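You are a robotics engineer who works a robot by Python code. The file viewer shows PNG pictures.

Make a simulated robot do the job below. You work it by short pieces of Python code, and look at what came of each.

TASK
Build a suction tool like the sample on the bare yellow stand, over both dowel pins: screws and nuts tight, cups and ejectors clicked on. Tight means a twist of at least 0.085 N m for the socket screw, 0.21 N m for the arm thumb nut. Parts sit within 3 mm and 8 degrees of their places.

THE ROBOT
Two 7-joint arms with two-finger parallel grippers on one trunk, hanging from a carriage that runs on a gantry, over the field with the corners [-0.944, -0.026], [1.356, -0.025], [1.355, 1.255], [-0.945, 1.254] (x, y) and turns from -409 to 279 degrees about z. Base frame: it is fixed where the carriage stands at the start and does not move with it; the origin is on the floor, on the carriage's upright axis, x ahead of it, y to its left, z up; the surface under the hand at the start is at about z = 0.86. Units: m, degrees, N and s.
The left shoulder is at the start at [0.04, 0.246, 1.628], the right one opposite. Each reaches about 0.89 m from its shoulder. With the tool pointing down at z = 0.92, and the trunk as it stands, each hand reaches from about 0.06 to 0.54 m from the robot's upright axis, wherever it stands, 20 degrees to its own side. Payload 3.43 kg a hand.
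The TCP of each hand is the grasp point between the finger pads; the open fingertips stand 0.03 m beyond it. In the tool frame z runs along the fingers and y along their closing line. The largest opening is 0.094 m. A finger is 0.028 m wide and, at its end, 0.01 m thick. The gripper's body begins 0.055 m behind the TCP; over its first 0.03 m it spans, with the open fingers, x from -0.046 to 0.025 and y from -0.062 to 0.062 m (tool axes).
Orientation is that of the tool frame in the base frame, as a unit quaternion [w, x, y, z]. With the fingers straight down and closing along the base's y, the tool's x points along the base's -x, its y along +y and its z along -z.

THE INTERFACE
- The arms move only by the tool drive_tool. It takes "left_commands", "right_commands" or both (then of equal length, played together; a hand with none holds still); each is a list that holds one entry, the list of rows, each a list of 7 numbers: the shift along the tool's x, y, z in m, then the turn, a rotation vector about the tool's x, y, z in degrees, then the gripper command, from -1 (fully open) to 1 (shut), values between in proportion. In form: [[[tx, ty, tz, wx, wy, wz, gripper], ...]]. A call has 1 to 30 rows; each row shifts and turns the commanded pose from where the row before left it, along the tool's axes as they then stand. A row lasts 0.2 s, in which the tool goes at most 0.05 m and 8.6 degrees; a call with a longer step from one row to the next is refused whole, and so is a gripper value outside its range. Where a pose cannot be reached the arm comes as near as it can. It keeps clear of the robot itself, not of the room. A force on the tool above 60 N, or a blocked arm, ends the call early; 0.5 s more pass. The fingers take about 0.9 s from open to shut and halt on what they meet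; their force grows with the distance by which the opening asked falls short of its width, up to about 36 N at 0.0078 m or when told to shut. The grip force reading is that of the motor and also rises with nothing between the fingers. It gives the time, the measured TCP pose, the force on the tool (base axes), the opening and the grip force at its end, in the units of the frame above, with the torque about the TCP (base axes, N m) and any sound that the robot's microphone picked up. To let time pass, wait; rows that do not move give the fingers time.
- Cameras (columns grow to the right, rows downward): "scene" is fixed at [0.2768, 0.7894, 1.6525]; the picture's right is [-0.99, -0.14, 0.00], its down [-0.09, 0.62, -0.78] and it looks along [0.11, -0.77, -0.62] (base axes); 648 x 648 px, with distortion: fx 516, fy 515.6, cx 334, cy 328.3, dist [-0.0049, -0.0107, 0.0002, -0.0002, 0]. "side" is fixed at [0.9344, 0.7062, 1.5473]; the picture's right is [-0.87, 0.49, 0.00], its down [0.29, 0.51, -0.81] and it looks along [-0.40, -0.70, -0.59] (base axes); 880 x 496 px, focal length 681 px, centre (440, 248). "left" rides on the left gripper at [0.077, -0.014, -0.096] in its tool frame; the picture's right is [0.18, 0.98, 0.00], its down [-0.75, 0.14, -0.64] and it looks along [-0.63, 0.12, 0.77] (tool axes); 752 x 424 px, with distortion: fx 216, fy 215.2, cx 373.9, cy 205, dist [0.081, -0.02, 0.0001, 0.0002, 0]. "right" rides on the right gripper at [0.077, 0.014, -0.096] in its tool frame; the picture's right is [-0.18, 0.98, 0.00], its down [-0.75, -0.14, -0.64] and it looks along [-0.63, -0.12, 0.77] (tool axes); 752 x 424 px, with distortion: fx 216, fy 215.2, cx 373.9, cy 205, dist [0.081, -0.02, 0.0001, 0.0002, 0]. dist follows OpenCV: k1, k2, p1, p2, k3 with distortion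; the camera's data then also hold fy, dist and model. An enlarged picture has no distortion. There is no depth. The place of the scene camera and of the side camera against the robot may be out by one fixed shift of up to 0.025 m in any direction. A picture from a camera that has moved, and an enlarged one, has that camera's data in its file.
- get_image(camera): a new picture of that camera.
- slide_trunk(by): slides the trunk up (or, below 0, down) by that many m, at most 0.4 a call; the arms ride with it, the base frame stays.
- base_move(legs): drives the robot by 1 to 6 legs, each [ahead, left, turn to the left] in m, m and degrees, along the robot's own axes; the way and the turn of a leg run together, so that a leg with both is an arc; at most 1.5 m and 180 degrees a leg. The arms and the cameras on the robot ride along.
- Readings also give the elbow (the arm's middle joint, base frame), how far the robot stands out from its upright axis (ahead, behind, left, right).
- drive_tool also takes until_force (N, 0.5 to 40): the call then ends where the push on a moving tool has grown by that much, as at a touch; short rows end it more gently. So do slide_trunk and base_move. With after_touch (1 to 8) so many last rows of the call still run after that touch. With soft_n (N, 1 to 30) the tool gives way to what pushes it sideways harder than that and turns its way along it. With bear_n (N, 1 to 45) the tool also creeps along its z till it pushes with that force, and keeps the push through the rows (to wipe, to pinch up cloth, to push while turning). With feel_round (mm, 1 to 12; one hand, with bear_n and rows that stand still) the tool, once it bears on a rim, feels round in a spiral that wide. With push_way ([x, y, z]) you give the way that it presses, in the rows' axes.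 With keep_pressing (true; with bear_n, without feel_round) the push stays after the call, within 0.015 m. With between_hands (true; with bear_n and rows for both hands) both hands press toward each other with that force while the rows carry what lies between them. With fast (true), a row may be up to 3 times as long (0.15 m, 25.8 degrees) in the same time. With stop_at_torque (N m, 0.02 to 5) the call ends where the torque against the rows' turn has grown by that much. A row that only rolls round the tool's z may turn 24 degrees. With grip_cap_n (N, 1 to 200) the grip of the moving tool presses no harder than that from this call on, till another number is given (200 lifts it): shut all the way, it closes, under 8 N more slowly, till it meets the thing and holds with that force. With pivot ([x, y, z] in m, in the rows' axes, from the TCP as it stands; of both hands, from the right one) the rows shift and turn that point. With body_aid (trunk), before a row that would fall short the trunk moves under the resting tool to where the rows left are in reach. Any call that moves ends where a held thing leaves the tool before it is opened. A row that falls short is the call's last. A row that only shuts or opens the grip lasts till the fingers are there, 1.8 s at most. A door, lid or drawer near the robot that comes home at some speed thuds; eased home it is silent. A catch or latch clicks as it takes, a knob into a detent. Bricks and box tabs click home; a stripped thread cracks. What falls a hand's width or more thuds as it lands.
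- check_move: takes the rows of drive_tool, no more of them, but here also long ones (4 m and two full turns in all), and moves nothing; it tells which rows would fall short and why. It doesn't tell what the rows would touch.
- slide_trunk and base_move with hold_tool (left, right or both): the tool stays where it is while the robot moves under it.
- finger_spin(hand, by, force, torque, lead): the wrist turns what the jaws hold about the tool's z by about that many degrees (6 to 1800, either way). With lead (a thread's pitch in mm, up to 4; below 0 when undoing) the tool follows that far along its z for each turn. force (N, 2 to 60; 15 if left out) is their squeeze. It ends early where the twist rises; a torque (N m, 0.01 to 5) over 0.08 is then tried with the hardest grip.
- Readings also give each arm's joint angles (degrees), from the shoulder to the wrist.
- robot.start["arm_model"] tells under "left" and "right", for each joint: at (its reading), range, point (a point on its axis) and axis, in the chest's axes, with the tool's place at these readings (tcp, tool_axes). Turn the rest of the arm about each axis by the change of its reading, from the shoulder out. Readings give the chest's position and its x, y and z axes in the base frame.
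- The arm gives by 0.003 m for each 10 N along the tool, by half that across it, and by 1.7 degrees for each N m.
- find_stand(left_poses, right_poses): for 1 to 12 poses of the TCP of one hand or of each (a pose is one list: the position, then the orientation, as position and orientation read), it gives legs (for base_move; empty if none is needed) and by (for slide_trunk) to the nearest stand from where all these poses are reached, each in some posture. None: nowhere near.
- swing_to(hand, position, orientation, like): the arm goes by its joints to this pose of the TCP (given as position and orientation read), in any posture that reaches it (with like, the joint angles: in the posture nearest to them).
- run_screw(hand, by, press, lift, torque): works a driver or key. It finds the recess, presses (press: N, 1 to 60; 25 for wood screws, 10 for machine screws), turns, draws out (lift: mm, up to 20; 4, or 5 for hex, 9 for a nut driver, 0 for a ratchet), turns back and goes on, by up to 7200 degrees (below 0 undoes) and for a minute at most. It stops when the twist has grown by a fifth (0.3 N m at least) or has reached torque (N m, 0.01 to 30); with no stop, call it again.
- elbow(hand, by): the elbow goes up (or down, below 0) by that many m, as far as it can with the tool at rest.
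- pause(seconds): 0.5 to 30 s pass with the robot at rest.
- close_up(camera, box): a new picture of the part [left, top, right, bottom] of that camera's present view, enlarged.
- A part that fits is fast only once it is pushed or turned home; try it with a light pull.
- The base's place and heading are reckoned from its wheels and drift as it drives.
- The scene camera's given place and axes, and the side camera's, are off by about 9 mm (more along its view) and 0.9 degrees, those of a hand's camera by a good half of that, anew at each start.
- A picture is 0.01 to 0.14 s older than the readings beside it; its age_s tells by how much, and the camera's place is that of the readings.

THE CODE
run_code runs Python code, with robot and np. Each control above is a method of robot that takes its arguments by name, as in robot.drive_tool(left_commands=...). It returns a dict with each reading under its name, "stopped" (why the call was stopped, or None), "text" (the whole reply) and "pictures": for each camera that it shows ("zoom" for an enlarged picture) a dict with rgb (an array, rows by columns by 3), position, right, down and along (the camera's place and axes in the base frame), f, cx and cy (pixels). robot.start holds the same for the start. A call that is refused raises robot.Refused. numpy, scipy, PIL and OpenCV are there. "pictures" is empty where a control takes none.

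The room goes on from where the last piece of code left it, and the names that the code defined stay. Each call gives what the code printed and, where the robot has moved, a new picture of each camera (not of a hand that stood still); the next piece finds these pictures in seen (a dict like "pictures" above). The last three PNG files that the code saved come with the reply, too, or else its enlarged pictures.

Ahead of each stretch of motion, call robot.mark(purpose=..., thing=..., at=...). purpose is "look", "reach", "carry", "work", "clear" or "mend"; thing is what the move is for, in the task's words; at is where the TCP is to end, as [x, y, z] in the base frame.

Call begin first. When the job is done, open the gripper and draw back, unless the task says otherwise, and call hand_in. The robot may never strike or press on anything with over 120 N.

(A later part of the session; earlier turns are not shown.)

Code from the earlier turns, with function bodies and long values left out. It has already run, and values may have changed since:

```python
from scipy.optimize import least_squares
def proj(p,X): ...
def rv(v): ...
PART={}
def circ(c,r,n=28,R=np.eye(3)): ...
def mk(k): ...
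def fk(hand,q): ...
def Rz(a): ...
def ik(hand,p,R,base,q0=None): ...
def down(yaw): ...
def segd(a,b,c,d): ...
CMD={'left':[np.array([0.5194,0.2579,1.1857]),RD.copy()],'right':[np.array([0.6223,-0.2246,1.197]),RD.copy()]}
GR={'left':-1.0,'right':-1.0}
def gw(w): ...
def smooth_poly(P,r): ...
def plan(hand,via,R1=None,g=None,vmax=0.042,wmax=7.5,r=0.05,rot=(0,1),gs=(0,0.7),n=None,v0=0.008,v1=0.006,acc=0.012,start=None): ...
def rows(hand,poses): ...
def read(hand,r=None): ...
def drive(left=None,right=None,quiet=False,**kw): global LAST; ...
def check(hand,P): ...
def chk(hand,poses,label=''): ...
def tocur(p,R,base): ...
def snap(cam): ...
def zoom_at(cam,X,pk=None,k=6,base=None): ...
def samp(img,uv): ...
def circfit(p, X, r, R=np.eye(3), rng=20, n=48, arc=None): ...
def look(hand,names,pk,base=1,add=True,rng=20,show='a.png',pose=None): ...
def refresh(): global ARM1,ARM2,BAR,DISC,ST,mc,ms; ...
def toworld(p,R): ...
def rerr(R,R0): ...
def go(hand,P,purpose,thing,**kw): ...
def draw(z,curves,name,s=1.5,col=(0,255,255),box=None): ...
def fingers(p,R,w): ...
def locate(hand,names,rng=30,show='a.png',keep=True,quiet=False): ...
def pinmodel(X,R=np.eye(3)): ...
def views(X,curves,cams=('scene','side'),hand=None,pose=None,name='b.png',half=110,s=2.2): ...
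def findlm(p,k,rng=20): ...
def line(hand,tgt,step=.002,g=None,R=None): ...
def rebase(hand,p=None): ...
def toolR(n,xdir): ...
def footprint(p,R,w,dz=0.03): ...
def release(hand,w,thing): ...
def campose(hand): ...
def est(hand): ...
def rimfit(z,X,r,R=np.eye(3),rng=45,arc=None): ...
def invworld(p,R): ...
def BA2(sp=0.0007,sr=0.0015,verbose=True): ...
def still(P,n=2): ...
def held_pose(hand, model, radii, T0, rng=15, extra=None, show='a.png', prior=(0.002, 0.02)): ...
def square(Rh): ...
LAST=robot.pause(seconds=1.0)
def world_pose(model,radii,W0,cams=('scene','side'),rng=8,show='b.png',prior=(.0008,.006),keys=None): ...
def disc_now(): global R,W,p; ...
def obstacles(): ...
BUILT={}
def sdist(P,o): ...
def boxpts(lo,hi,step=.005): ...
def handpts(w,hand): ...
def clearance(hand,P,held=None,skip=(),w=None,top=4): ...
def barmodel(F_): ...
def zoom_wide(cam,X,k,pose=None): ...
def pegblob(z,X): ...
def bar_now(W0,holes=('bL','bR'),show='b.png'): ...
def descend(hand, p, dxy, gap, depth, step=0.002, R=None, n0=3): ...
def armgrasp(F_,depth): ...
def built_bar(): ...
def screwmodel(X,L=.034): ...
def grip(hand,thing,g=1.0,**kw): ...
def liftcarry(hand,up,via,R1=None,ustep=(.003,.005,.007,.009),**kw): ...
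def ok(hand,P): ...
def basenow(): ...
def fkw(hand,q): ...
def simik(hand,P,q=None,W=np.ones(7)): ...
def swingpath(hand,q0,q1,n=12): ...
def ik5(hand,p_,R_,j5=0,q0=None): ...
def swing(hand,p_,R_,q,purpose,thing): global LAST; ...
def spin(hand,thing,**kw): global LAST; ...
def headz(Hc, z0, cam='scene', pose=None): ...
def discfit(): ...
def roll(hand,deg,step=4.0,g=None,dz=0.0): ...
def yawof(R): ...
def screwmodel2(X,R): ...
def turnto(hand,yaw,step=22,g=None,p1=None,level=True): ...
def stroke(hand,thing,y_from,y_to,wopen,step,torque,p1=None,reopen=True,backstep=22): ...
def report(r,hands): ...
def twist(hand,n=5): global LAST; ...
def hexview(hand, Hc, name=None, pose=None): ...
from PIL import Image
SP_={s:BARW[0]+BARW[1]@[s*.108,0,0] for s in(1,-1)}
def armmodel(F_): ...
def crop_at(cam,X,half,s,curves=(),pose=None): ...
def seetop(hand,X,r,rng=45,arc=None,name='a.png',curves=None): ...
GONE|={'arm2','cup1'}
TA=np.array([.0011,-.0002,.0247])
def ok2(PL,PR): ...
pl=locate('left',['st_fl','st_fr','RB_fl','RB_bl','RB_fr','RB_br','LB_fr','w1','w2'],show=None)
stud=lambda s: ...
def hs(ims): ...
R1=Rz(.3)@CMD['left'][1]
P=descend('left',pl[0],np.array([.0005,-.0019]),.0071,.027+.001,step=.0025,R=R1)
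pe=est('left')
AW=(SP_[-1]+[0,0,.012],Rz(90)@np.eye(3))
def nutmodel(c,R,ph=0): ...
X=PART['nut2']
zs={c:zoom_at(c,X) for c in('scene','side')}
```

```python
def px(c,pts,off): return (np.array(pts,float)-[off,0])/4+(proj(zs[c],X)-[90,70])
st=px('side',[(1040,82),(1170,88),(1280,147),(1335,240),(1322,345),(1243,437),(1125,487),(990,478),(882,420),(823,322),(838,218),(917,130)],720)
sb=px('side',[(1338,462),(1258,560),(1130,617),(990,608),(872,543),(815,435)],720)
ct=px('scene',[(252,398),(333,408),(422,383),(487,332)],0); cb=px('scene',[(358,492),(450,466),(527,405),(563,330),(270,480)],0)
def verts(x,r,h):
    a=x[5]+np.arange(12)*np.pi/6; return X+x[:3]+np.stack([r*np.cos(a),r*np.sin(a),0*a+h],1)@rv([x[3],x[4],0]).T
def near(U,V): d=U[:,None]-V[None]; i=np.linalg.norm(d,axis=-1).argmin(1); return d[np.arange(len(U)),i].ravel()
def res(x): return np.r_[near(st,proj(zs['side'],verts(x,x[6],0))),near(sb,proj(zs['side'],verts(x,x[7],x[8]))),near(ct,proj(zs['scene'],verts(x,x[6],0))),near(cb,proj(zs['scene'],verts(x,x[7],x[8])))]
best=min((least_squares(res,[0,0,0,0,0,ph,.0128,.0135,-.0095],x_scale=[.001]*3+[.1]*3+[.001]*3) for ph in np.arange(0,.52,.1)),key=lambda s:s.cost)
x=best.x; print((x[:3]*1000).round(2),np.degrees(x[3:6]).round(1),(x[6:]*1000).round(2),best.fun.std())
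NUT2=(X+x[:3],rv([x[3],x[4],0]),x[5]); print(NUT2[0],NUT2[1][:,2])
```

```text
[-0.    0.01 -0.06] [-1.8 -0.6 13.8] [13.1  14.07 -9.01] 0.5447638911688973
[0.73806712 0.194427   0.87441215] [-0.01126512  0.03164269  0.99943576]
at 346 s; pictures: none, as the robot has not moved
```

```python
ARMW={-1:(SP_[-1]+[-.0005,0,.012],Rz(90))}
def built_arm(s):
    F_=ARMW[s]; BUILT['myarm%d'%s]=('b',F_[0]-[0,0,.006],(.0875,.012,.006),F_[1])
    for sy in(1,-1): BUILT['apin%d%d'%(s,sy)]=('c',F_[0]+F_[1]@[sy*.072,0,.0353],.004,.0353)
built_arm(-1)
rebase('left'); p,R=CMD['left']; g0=GR['left']; GR['left']=gw(.034)
Rn2=rv(np.array([-.03,-.011,0])*.8)@down(88.8); N2=NUT2[0]
P=liftcarry('left',.028,[p+[.05,0,.042],np.array([.58,.10,1.01]),N2+[-.01,-.005,.085],N2+[0,0,.036]],Rn2,g=gw(.036),vmax=.045,ustep=(.005,.009,.014))
clearance('left',P,top=6); Q=simik('left',P); print(Q[::2].round().astype(int),Q[-1].round()); ok('left',P)
sv=CMD['left']; CMD['left']=[N2+[0,0,.023],Rn2]
P2=liftcarry('left',.012,[N2+[-.01,-.005,.10],np.array([.58,.10,1.02]),SP_[-1]+[.04,0,.085],SP_[-1]+[0,0,.072]],down(90),vmax=.045)
Q2=simik('left',P2,Q[-1]); print(Q2[::2].round().astype(int),Q2[-1].round()); CMD['left']=sv; GR['left']=g0
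```

```text
17 rows; clearance mm: [('myarm-1', np.float64(4.6), 0), ('nut2', np.float64(7.2), 16), ('mybar', np.float64(9.8), 0), ('stud-1', np.float64(12.0), 3), ('peg-1', np.float64(13.3), 0), ('LB', np.float64(15.1), 16)]
[[  1  -2 -62  86 -12 -88  74]
 [  1  -2 -61  90 -13 -92  73]
 [ -3   3 -57  98 -14 -94  71]
 [-12  12 -48 110 -16 -94  65]
 [-23  17 -33 119 -18 -90  55]
 [-37  15 -14 123 -22 -83  41]
 [-47  12   2 122 -29 -72  34]
 [-51  13  10 116 -32 -60  31]
 [-49  15   7 109 -26 -56  28]] [-49.  15.   7. 109. -26. -56.  28.]
17 every row is in reach
[[-48  15   6 107 -25 -54  27]
 [-49  15   7 109 -26 -55  28]
 [-51  13  11 117 -33 -60  32]
 [-48   9   6 124 -35 -72  36]
 [-39  12  -9 125 -28 -83  42]
 [-27  16 -27 121 -24 -90  54]
 [-15  13 -43 114 -22 -94  66]
 [ -6   5 -53 103 -20 -96  73]
 [ -1  -1 -58  93 -18 -94  77]] [  0.  -2. -59.  91. -18. -93.  77.]
at 346 s; pictures: scene, side
```

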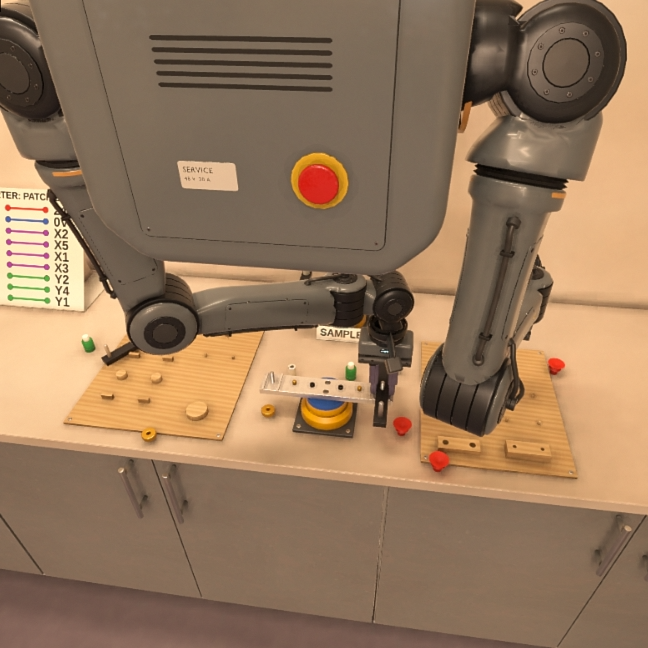

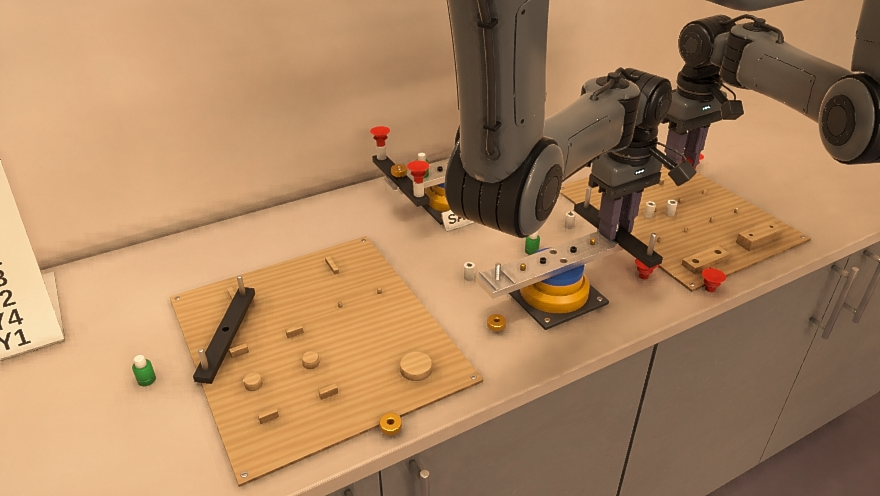

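```python
release('left',.034,'black arm')
go('left',still(P,1),'reach','thumb nut')
def seenut(hand,X,R=np.eye(3),ph=0,name='a.png'):
    pe=est(hand); z=zoom_at(hand,X,pe); Y,o_,e_=rimfit(z,X,.0046,R,rng=35)
    print('nut vs model',((Y-X)*1000).round(2),'vs tcp',((Y-pe[0])*1000).round(2),'tool',(pe[1].T@(Y-pe[0])*1000).round(2),round(o_,2),round(e_,2),'| est-cmd',((pe[0]-CMD[hand][0])*1000).round(2),rerr(pe[1],CMD[hand][1]))
    draw(z,nutmodel(Y,R,ph)+fingers(*pe,LAST[hand+'_grip_width']),name,s=1.3); return Y,pe
def nutmodel(c,R,ph=0):
    a=ph+np.arange(13)*np.pi/6; V=np.stack([np.cos(a),np.sin(a),0*a],1)
    E=np.concatenate([V[i]+(V[i+1]-V[i])*np.linspace(0,1,4,endpoint=False)[:,None] for i in range(12)])
    return [c+(E*.0131)@R.T,c+(E*.014+[0,0,-.009])@R.T,circ(c,.005,20,R)]
Y,pe=seenut('left',N2,NUT2[1],NUT2[2])
Image.fromarray(hs([draw(zoom_at('side',AW[0]),armmodel(ARMW[-1]),None,s=1.3),draw(zoom_at('scene',AW[0]),armmodel(ARMW[-1]),None,s=1)])).save('b.png')
```

```text
left pos [0.2972 0.0815 0.9701] err [-0.   0.1 -0.1] [ 0.16  0.   -0.18] F [-0.34, -0.12, 0.15] T [0.02, 0.0, 0.01] w 0.0343 ff 0.1 q [2, -2, -62, 85, -12, -87, 74]
t 346.5 chest [-0.8  0.   0.8] []
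left pos [0.7388 0.1904 0.9125] err [ 0.8 -4.   2.1] [ 0.32 -0.06 -0.34] F [0.0, -0.5, 0.0] T [-0.04, -0.03, 0.0] w 0.0364 ff 0.1 q [-48, 14, 8, 109, -27, -56, 27]
t 350.3 chest [-0.9  0.1  1. ] []
nut vs model [-0.96 -0.33 -0.  ] vs tcp [ -1.69   3.15 -37.38] tool [ 3.75 -2.13 37.3 ] 1.0 1.34 | est-cmd [ 0.72 -3.48  1.38] [ 0.38 -0.04 -0.2 ]
at 350 s; pictures: scene, left, side, a.png, b.png
```

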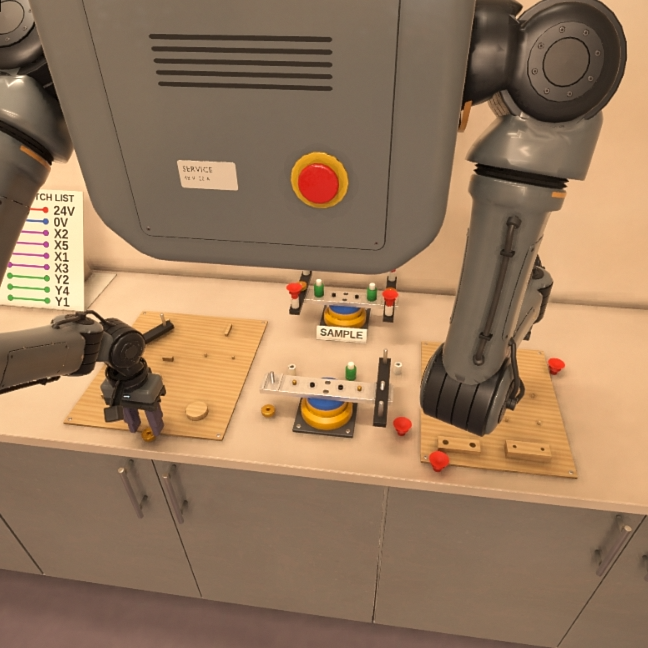

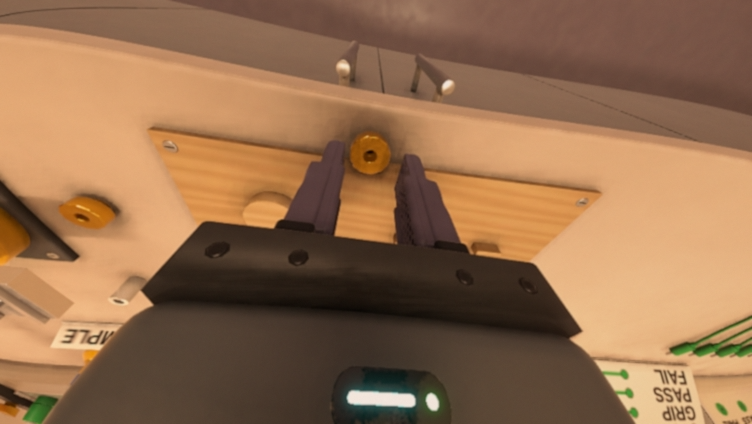

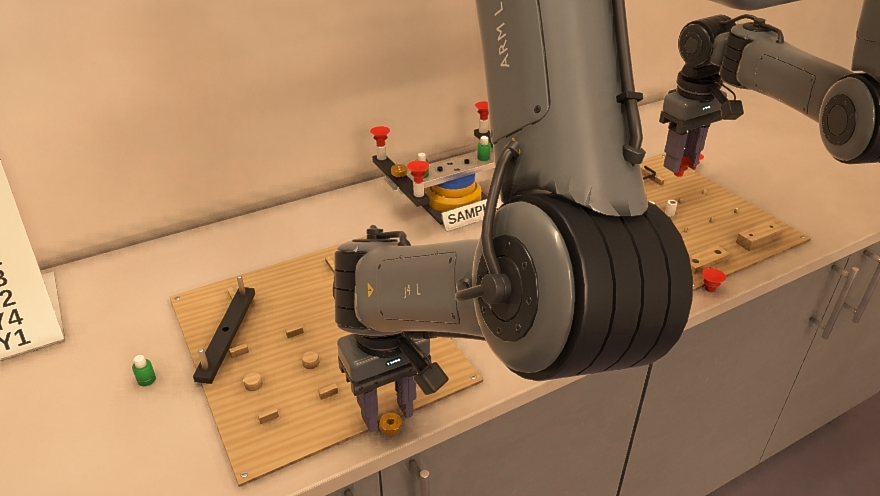

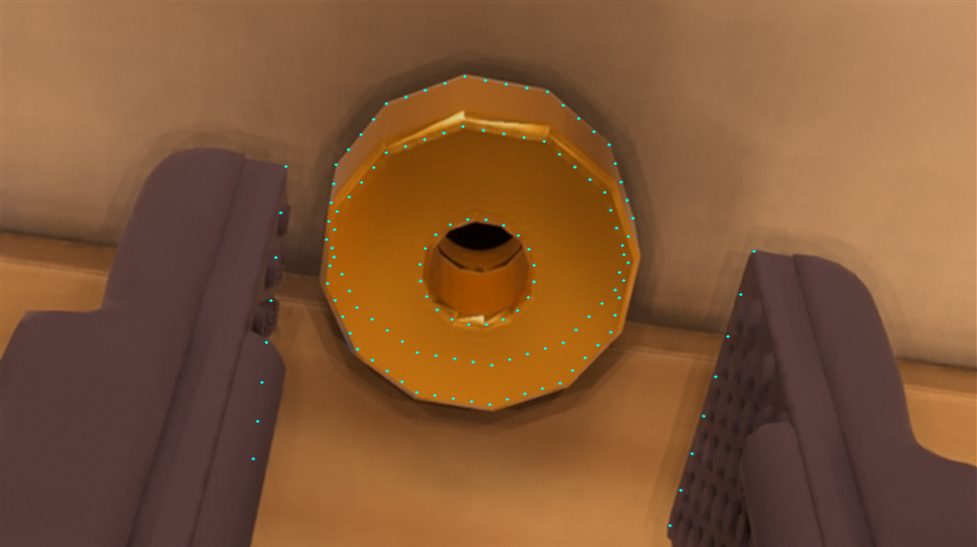

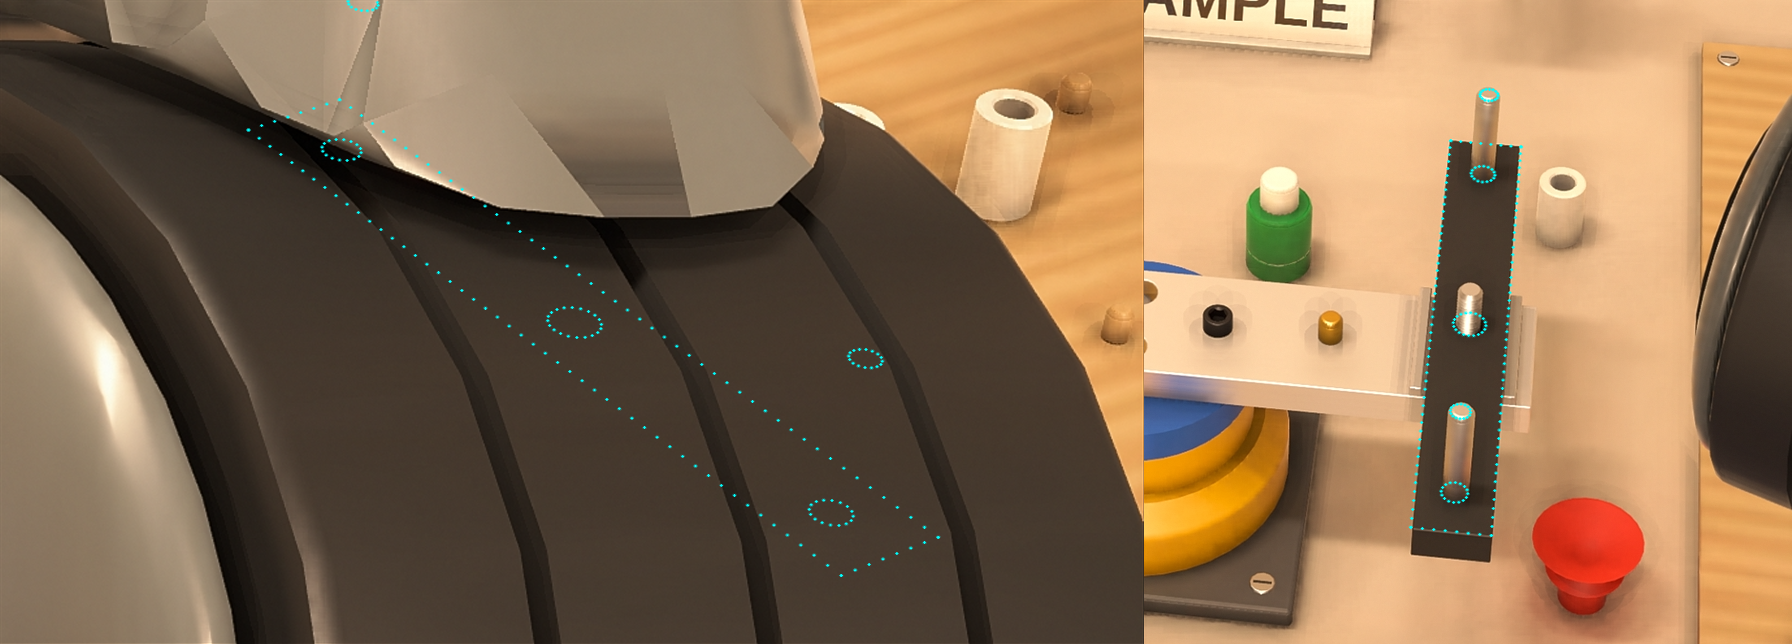

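```python
Rn=rv(np.array([-.0316,-.0113,0]))@down(88.8); E=Rn@pe[1].T; R1=E@CMD['left'][1]
tg=Y-Rn@[0,0,.0225]; d=tg-pe[0]; print(d)
P=descend('left',pe[0],d[:2]*.85,.0075,-d[2]-.0075,step=.003,R=R1)
go('left',still(P,1),'reach','thumb nut',until_force=4)
Y,pe=seenut('left',Y,NUT2[1],NUT2[2])
```

```text
[-0.0019414   0.00386134 -0.01488884]
left pos [0.737  0.1964 0.8964] err [-0.1  2.2 -0.5] [ 0.   -0.11 -0.54] F [0.4, 0.5, 0.3] T [0.01, 0.01, -0.01] w 0.0364 ff 0.1 q [-48, 15, 6, 106, -22, -53, 24]
t 352.0 chest [-0.8  0.1  1. ] []
nut vs model [ 0.35  0.33 -0.01] vs tcp [  0.07  -1.68 -21.95] tool [-0.9 -0.2 22. ] 1.0 1.35 | est-cmd [ 0.25  1.88 -0.54] [ 0.13 -0.17 -0.51]
at 352 s; pictures: scene, left, side, a.png
```

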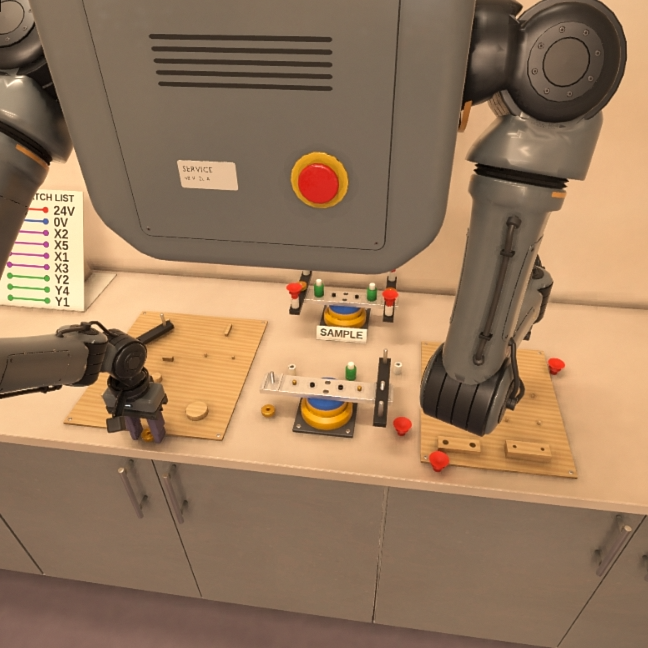

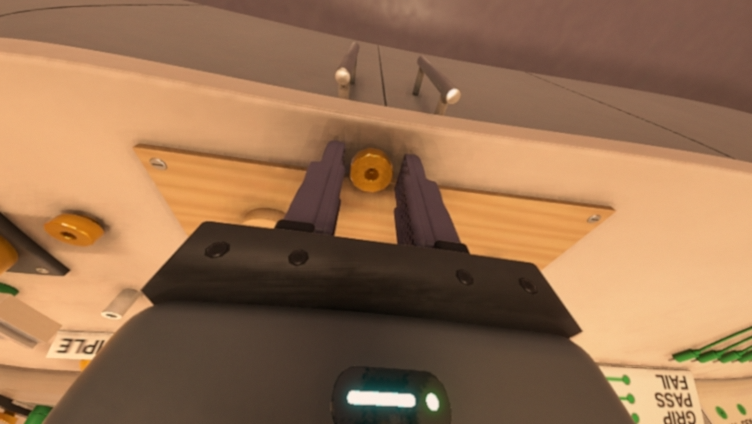

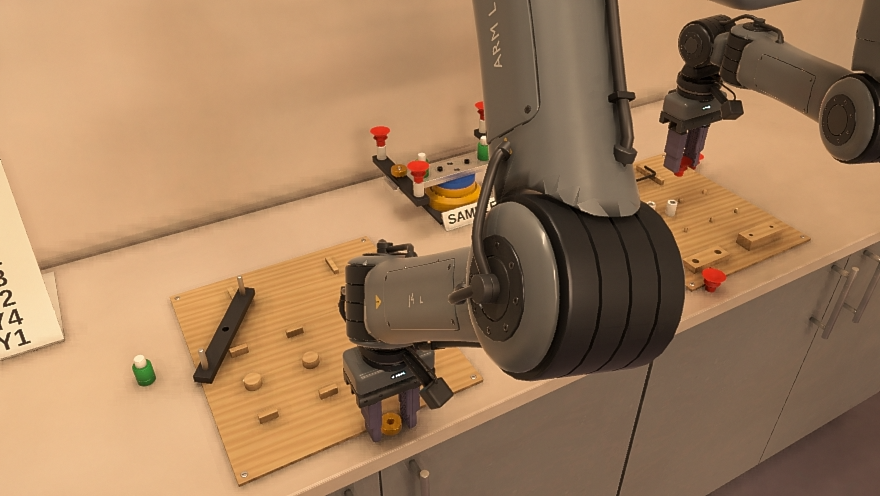

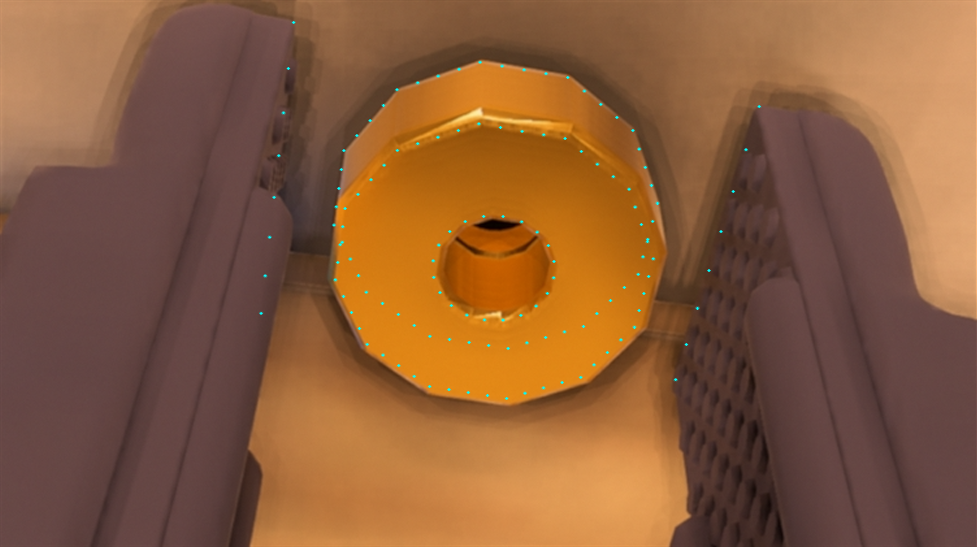

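```python
grip('left','thumb nut'); GONE.add('nut2')
Y,pe=seenut('left',Y,NUT2[1],NUT2[2]); TN=pe[1].T@(Y-pe[0])
rebase('left',pe[0]); p,R=CMD['left']
tg=SP_[-1]+[0,0,.048]-down(90)@TN
P=liftcarry('left',.012,[p+[-.01,-.005,.08],np.array([.58,.10,1.02]),tg+[.04,0,.014],tg],down(90),vmax=.045)
heldN=np.vstack([circ(TN,.014,12),circ(TN+[0,0,.01],.014,12),circ(TN+[0,0,.015],.008,8)])
if clearance('left',P,held=heldN,w=.027)>-.001:
    go('left',still(P,1),'carry','thumb nut')
    pl=locate('left',['st_fl','st_fr','RB_fl','RB_bl','RB_fr','RB_br','LB_fr','w1','w2'],show=None)
    Xn=pl[0]+pl[1]@TN; z=zoom_at('left',Xn,pl); Y,o_,e_=rimfit(z,Xn,.0046,rng=20); print('tool',(pl[1].T@(Y-pl[0])*1000).round(2),'vs stud',((Y-SP_[-1])*1000).round(2))
    views(Y-[0,0,.01],nutmodel(Y,np.eye(3),np.radians(15))+stud(-1),hand='left',pose=pl,half=90,s=3)
```

```text
left pos [0.7392 0.1962 0.896 ] err [ 2.1  2.  -0.9] [-0.   -0.1  -0.06] F [-0.01, -0.32, 0.22] T [0.0, 0.01, 0.01] w 0.026 ff 36.3 q [-48, 14, 6, 106, -22, -53, 24]
t 353.0 chest [-0.9  0.1  1. ] []
nut vs model [ 1.48 -0.9   0.05] vs tcp [  0.12  -1.81 -21.79] tool [-1.02 -0.17 21.84] 1.0 1.38 | est-cmd [ 1.68  1.11 -0.66] [ 0.09 -0.21 -0.01]
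18 rows; clearance mm: [('LB', np.float64(1.0), 0), ('table', np.float64(1.3), 0), ('stud-1', np.float64(7.2), 17), ('myarm-1', np.float64(21.0), 17)]
left pos [0.2965 0.0876 1.0005] err [-1.1  3.4 -2.2] [ 0.08 -0.24 -0.25] F [0.0, -0.4, 0.3] T [-0.05, 0.02, 0.0] w 0.026 ff 36.5 q [1, -2, -63, 91, -8, -92, 70]
t 357.0 chest [-0.9  0.1  1. ] []
L42 used {'st_fl': 0.9, 'st_fr': 0.4, 'LB_fr': 0.2} 
  true [0.2966 0.0879 1.0008] vs read [0.1 0.2 0.3] vs cmd [-0.93  3.66 -1.92] [ 0.07 -0.22 -0.38]
tool [-1.110e+00 -1.000e-02  2.184e+01] vs stud [-0.69  3.59 46.07]
at 357 s; pictures: scene, left, side, a.png, b.png
```

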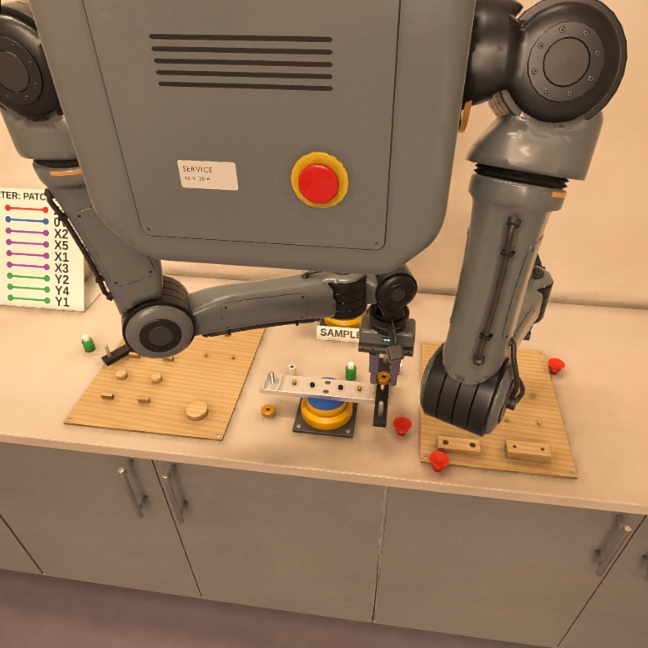

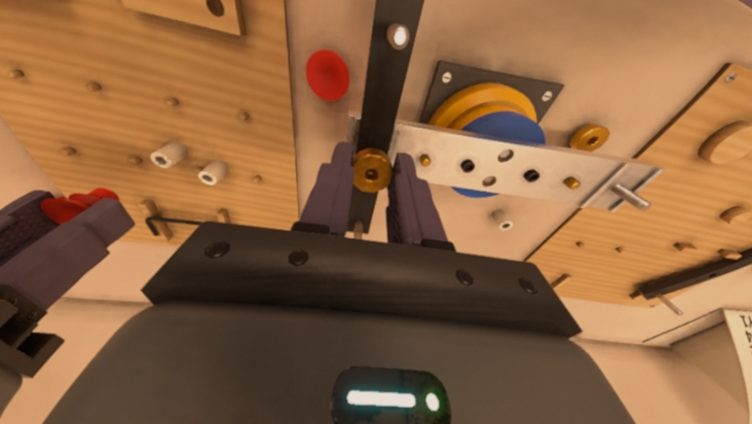

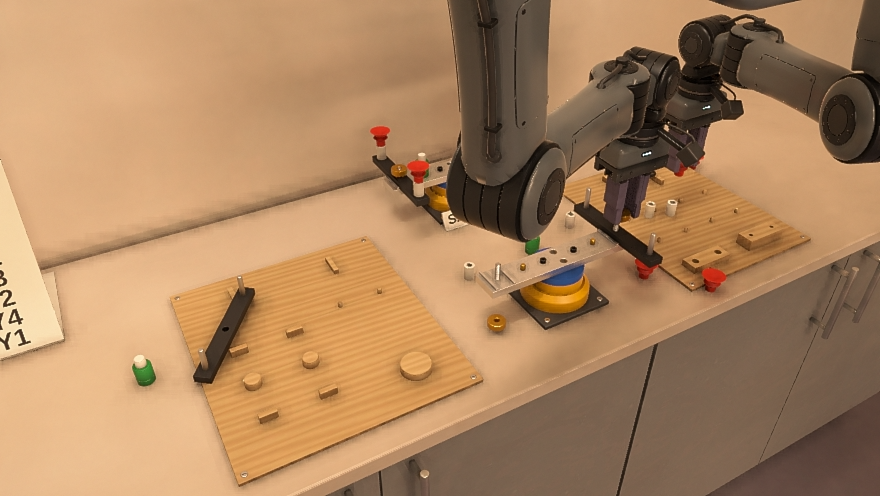

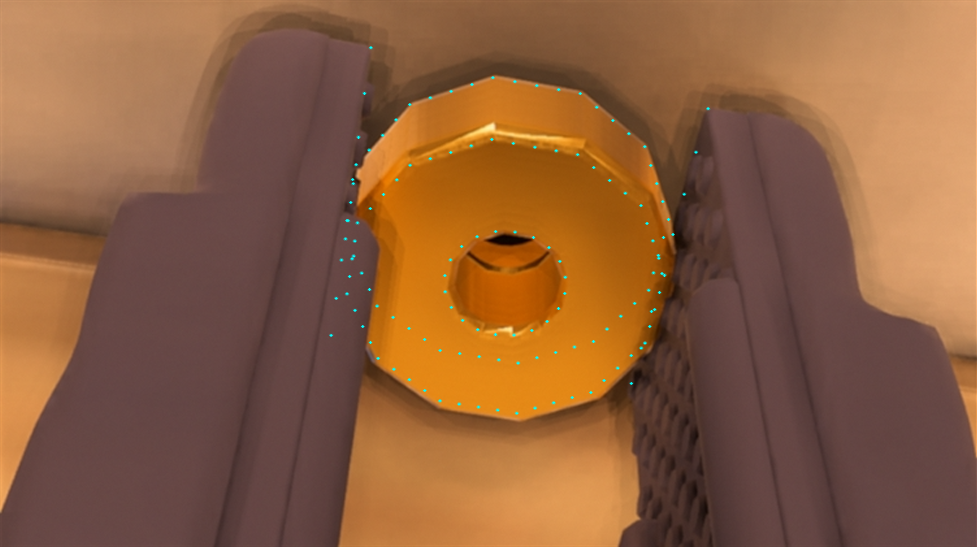

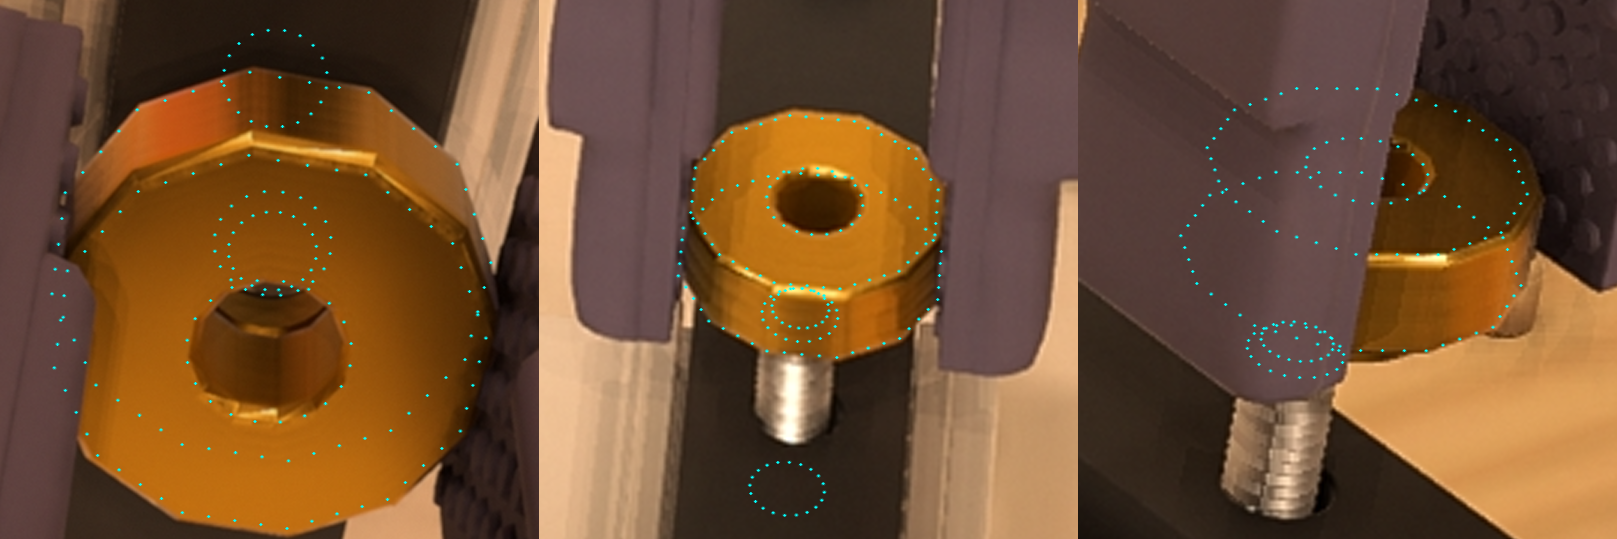

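```python
R1=(down(90)@pl[1].T)@CMD['left'][1]
P=descend('left',pl[0],np.array([.0005,-.0025]),.004,.011,step=.0015,R=R1)
r=go('left',P,'carry','thumb nut',until_force=4)
pl=locate('left',['st_fl','st_fr','LB_fr'],show=None)
Xn=pl[0]+pl[1]@TN; z=zoom_at('left',Xn,pl); Y,o_,e_=rimfit(z,Xn,.0046,rng=20); print('tool',(pl[1].T@(Y-pl[0])*1000).round(2),'vs stud',((Y-SP_[-1])*1000).round(2))
views(Y-[0,0,.01],nutmodel(Y,np.eye(3),np.radians(15))+stud(-1),hand='left',pose=pl,half=90,s=3)
```

```text
STOPPED: stopped in row 6 (left hand): the force on the tool changed by as much as was asked; the commanded pose now lies on the row's line, as far along as th
left pos [0.2954 0.0852 0.997 ] err [-1.7 -0.1 11.2] [-0.01 -0.3  -0.14] F [-0.1, 0.9, 0.2] T [0.01, -0.01, 0.01] w 0.026 ff 35.9 q [1, -2, -63, 90, -8, -92, 70]
t 358.7 chest [-0.9  0.1  1. ] []
L43 used {'st_fl': 0.5, 'st_fr': 0.1, 'LB_fr': 0.4} 
  true [0.2955 0.0859 0.9969] vs read [ 0.1  0.7 -0.1] vs cmd [-1.66  0.58 11.14] [ 0.01 -0.3  -0.29]
tool [-1.090e+00  1.000e-02  2.184e+01] vs stud [-1.87  1.65 42.21]
at 359 s; pictures: scene, left, side, b.png
```

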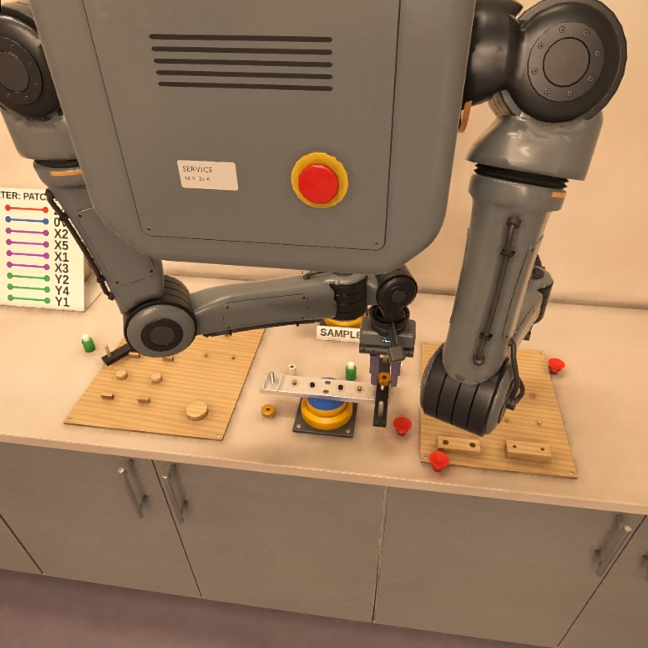

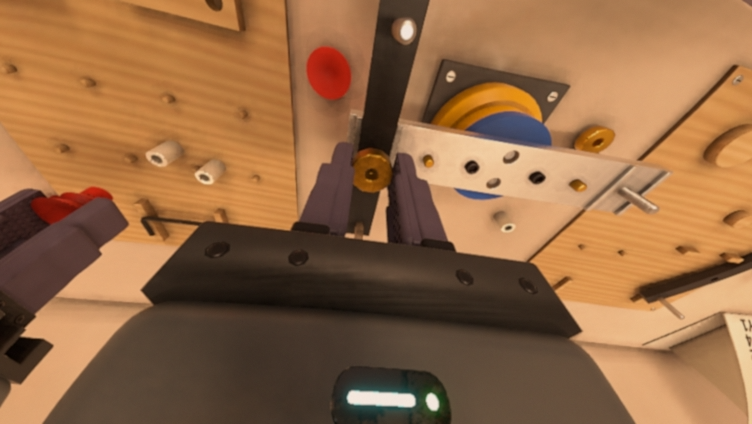

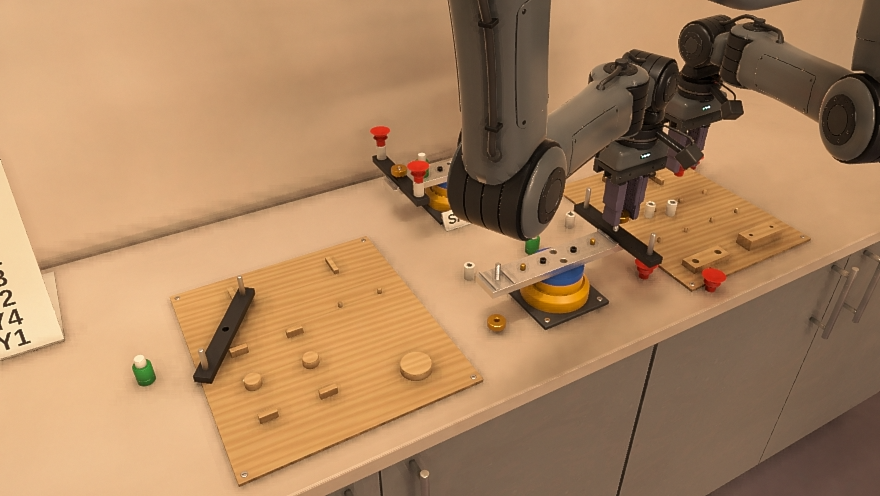

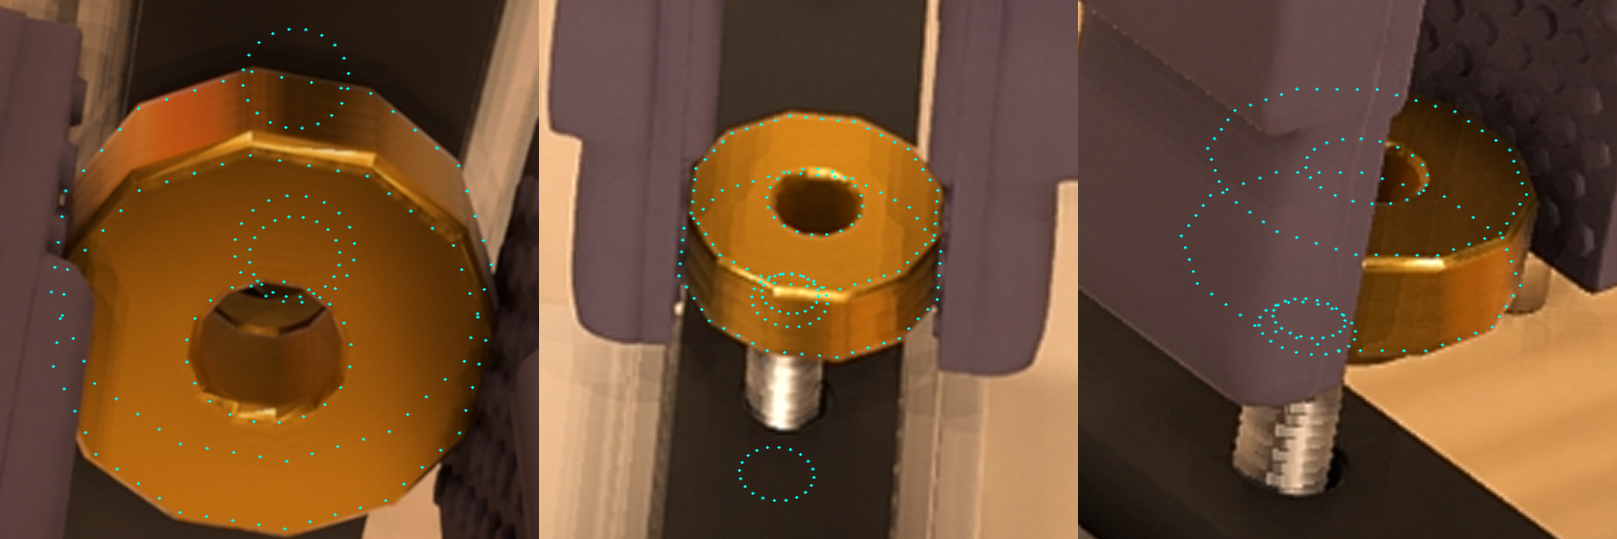

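```python
rebase('left',pl[0]); p,R=CMD['left']; d=np.array([.0017,-.0014,0])
P=[(p+d*.5+[0,0,.0002],R,1.),(p+d+[0,0,.0002],R,1.),(p+d,R,1.)]+[(p+d-[0,0,.0015*i],R,1.) for i in range(1,9)]
r=go('left',P,'carry','thumb nut',until_force=5)
pl=locate('left',['st_fl','st_fr','LB_fr'],show=None)
Xn=pl[0]+pl[1]@TN; z=zoom_at('left',Xn,pl); Y,o_,e_=rimfit(z,Xn,.0046,rng=20); print('tool',(pl[1].T@(Y-pl[0])*1000).round(2),'vs stud',((Y-SP_[-1])*1000).round(2))
views(Y-[0,0,.01],nutmodel(Y,np.eye(3),np.radians(15))+stud(-1),hand='left',pose=pl,half=90,s=3)
```

```text
STOPPED: stopped in row 11 (left hand): the force on the tool changed by as much as was asked; the commanded pose now lies on the row's line, as far along as t
left pos [0.2956 0.0826 0.9881] err [-1.6 -1.9  3.2] [ 0.32 -0.3  -0.14] F [-0.5, 1.9, 1.4] T [0.1, -0.01, -0.04] w 0.026 ff 35.8 q [1, -2, -62, 88, -8, -90, 70]
t 361.6 chest [-0.9  0.3  1. ] []
L44 used {'st_fl': 0.4, 'st_fr': 0.5} 
  true [0.2975 0.0835 0.9872] vs read [ 1.9  0.9 -0.9] vs cmd [ 0.29 -0.99  2.3 ] [ 0.33 -0.28 -0.26]
tool [-9.700e-01 -1.000e-02  2.184e+01] vs stud [ 0.09 -0.5  32.51]
at 362 s; pictures: scene, left, side, b.png
```

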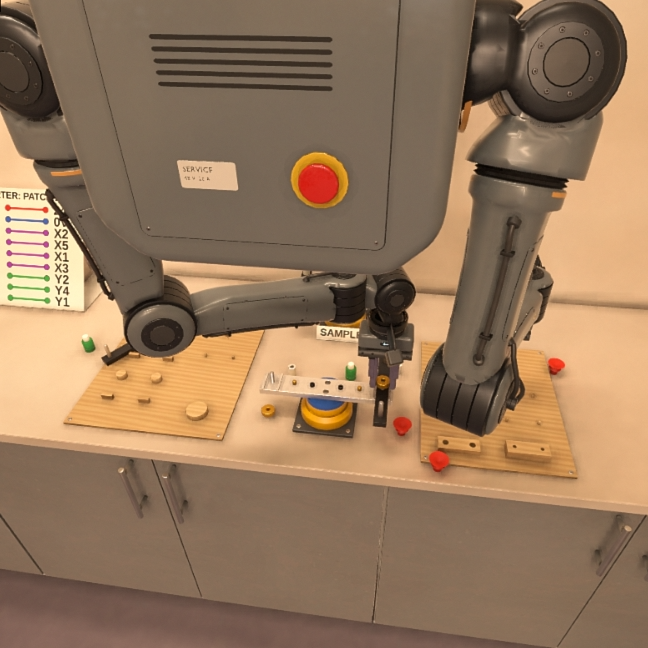

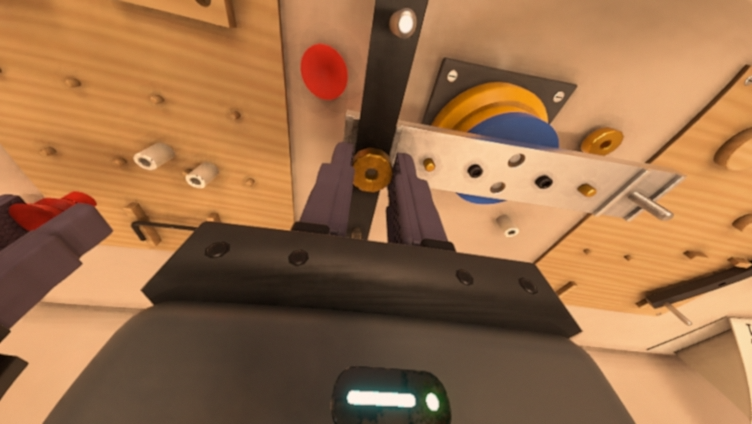

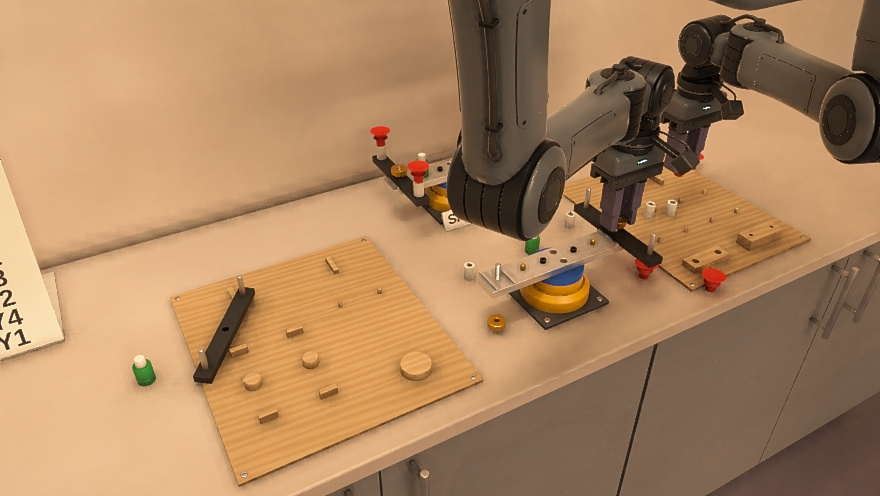

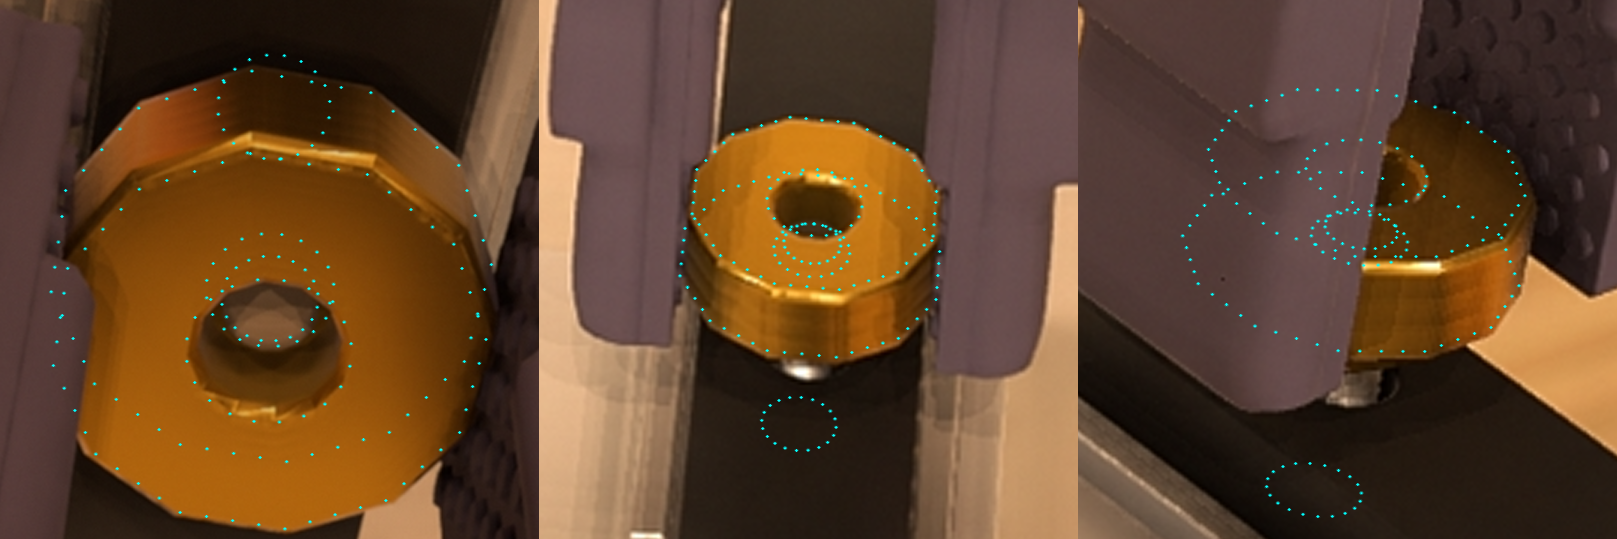

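```python
r=spin('left','thumb nut',by=1800,force=15,lead=1.2,torque=.3)
pl=est('left')
def nutpos(s,z0,hand='left',name='b.png'):
    X=SP_[s]+[0,0,z0]; out=[]
    for c in('scene','side'):
        z=zoom_at(c,X); uv,o_,e_=circfit(z,X,.0046,rng=25)
        hh=np.arange(.02,.04,.00005); d=[np.linalg.norm(proj(z,SP_[s]+[0,0,h])-uv) for h in hh]; out.append((c,round(hh[int(np.argmin(d))]*1000,2),round(min(d),1),round(o_,2)))
    print(out); views(X,[circ(X,.005),circ(X,.0131,48)]+armmodel(ARMW[s]),hand=hand,pose=est(hand) if hand else None,half=110,s=2.5,name=name)
nutpos(-1,.028)
```

```text
left pos [0.2974 0.0839 0.9833] err [0. 0. 0.] [-0.63 -0.75 -0.  ] F [-0.16, -0.66, -0.13] T [-0.01, 0.0, 0.01] w 0.0413 ff 0.0 q [56, -14, -116, 78, -68, -30, -125]
t 424.7 chest [-0.5  0.   3. ] ['fingers rolled: 850.0', 'strokes: 10']
yaw 140.6 {'left_mean force': [-0.16, -0.66, -0.13], 'right_mean force': [0.11, 0.01, 0.04], 'fingers rolled': 850.0, 'strokes': 10}
[('scene', np.float64(37.35), np.float64(8.0), 0.81), ('side', np.float64(30.05), np.float64(21.0), 0.48)]
at 425 s; pictures: scene, left, side, b.png
```

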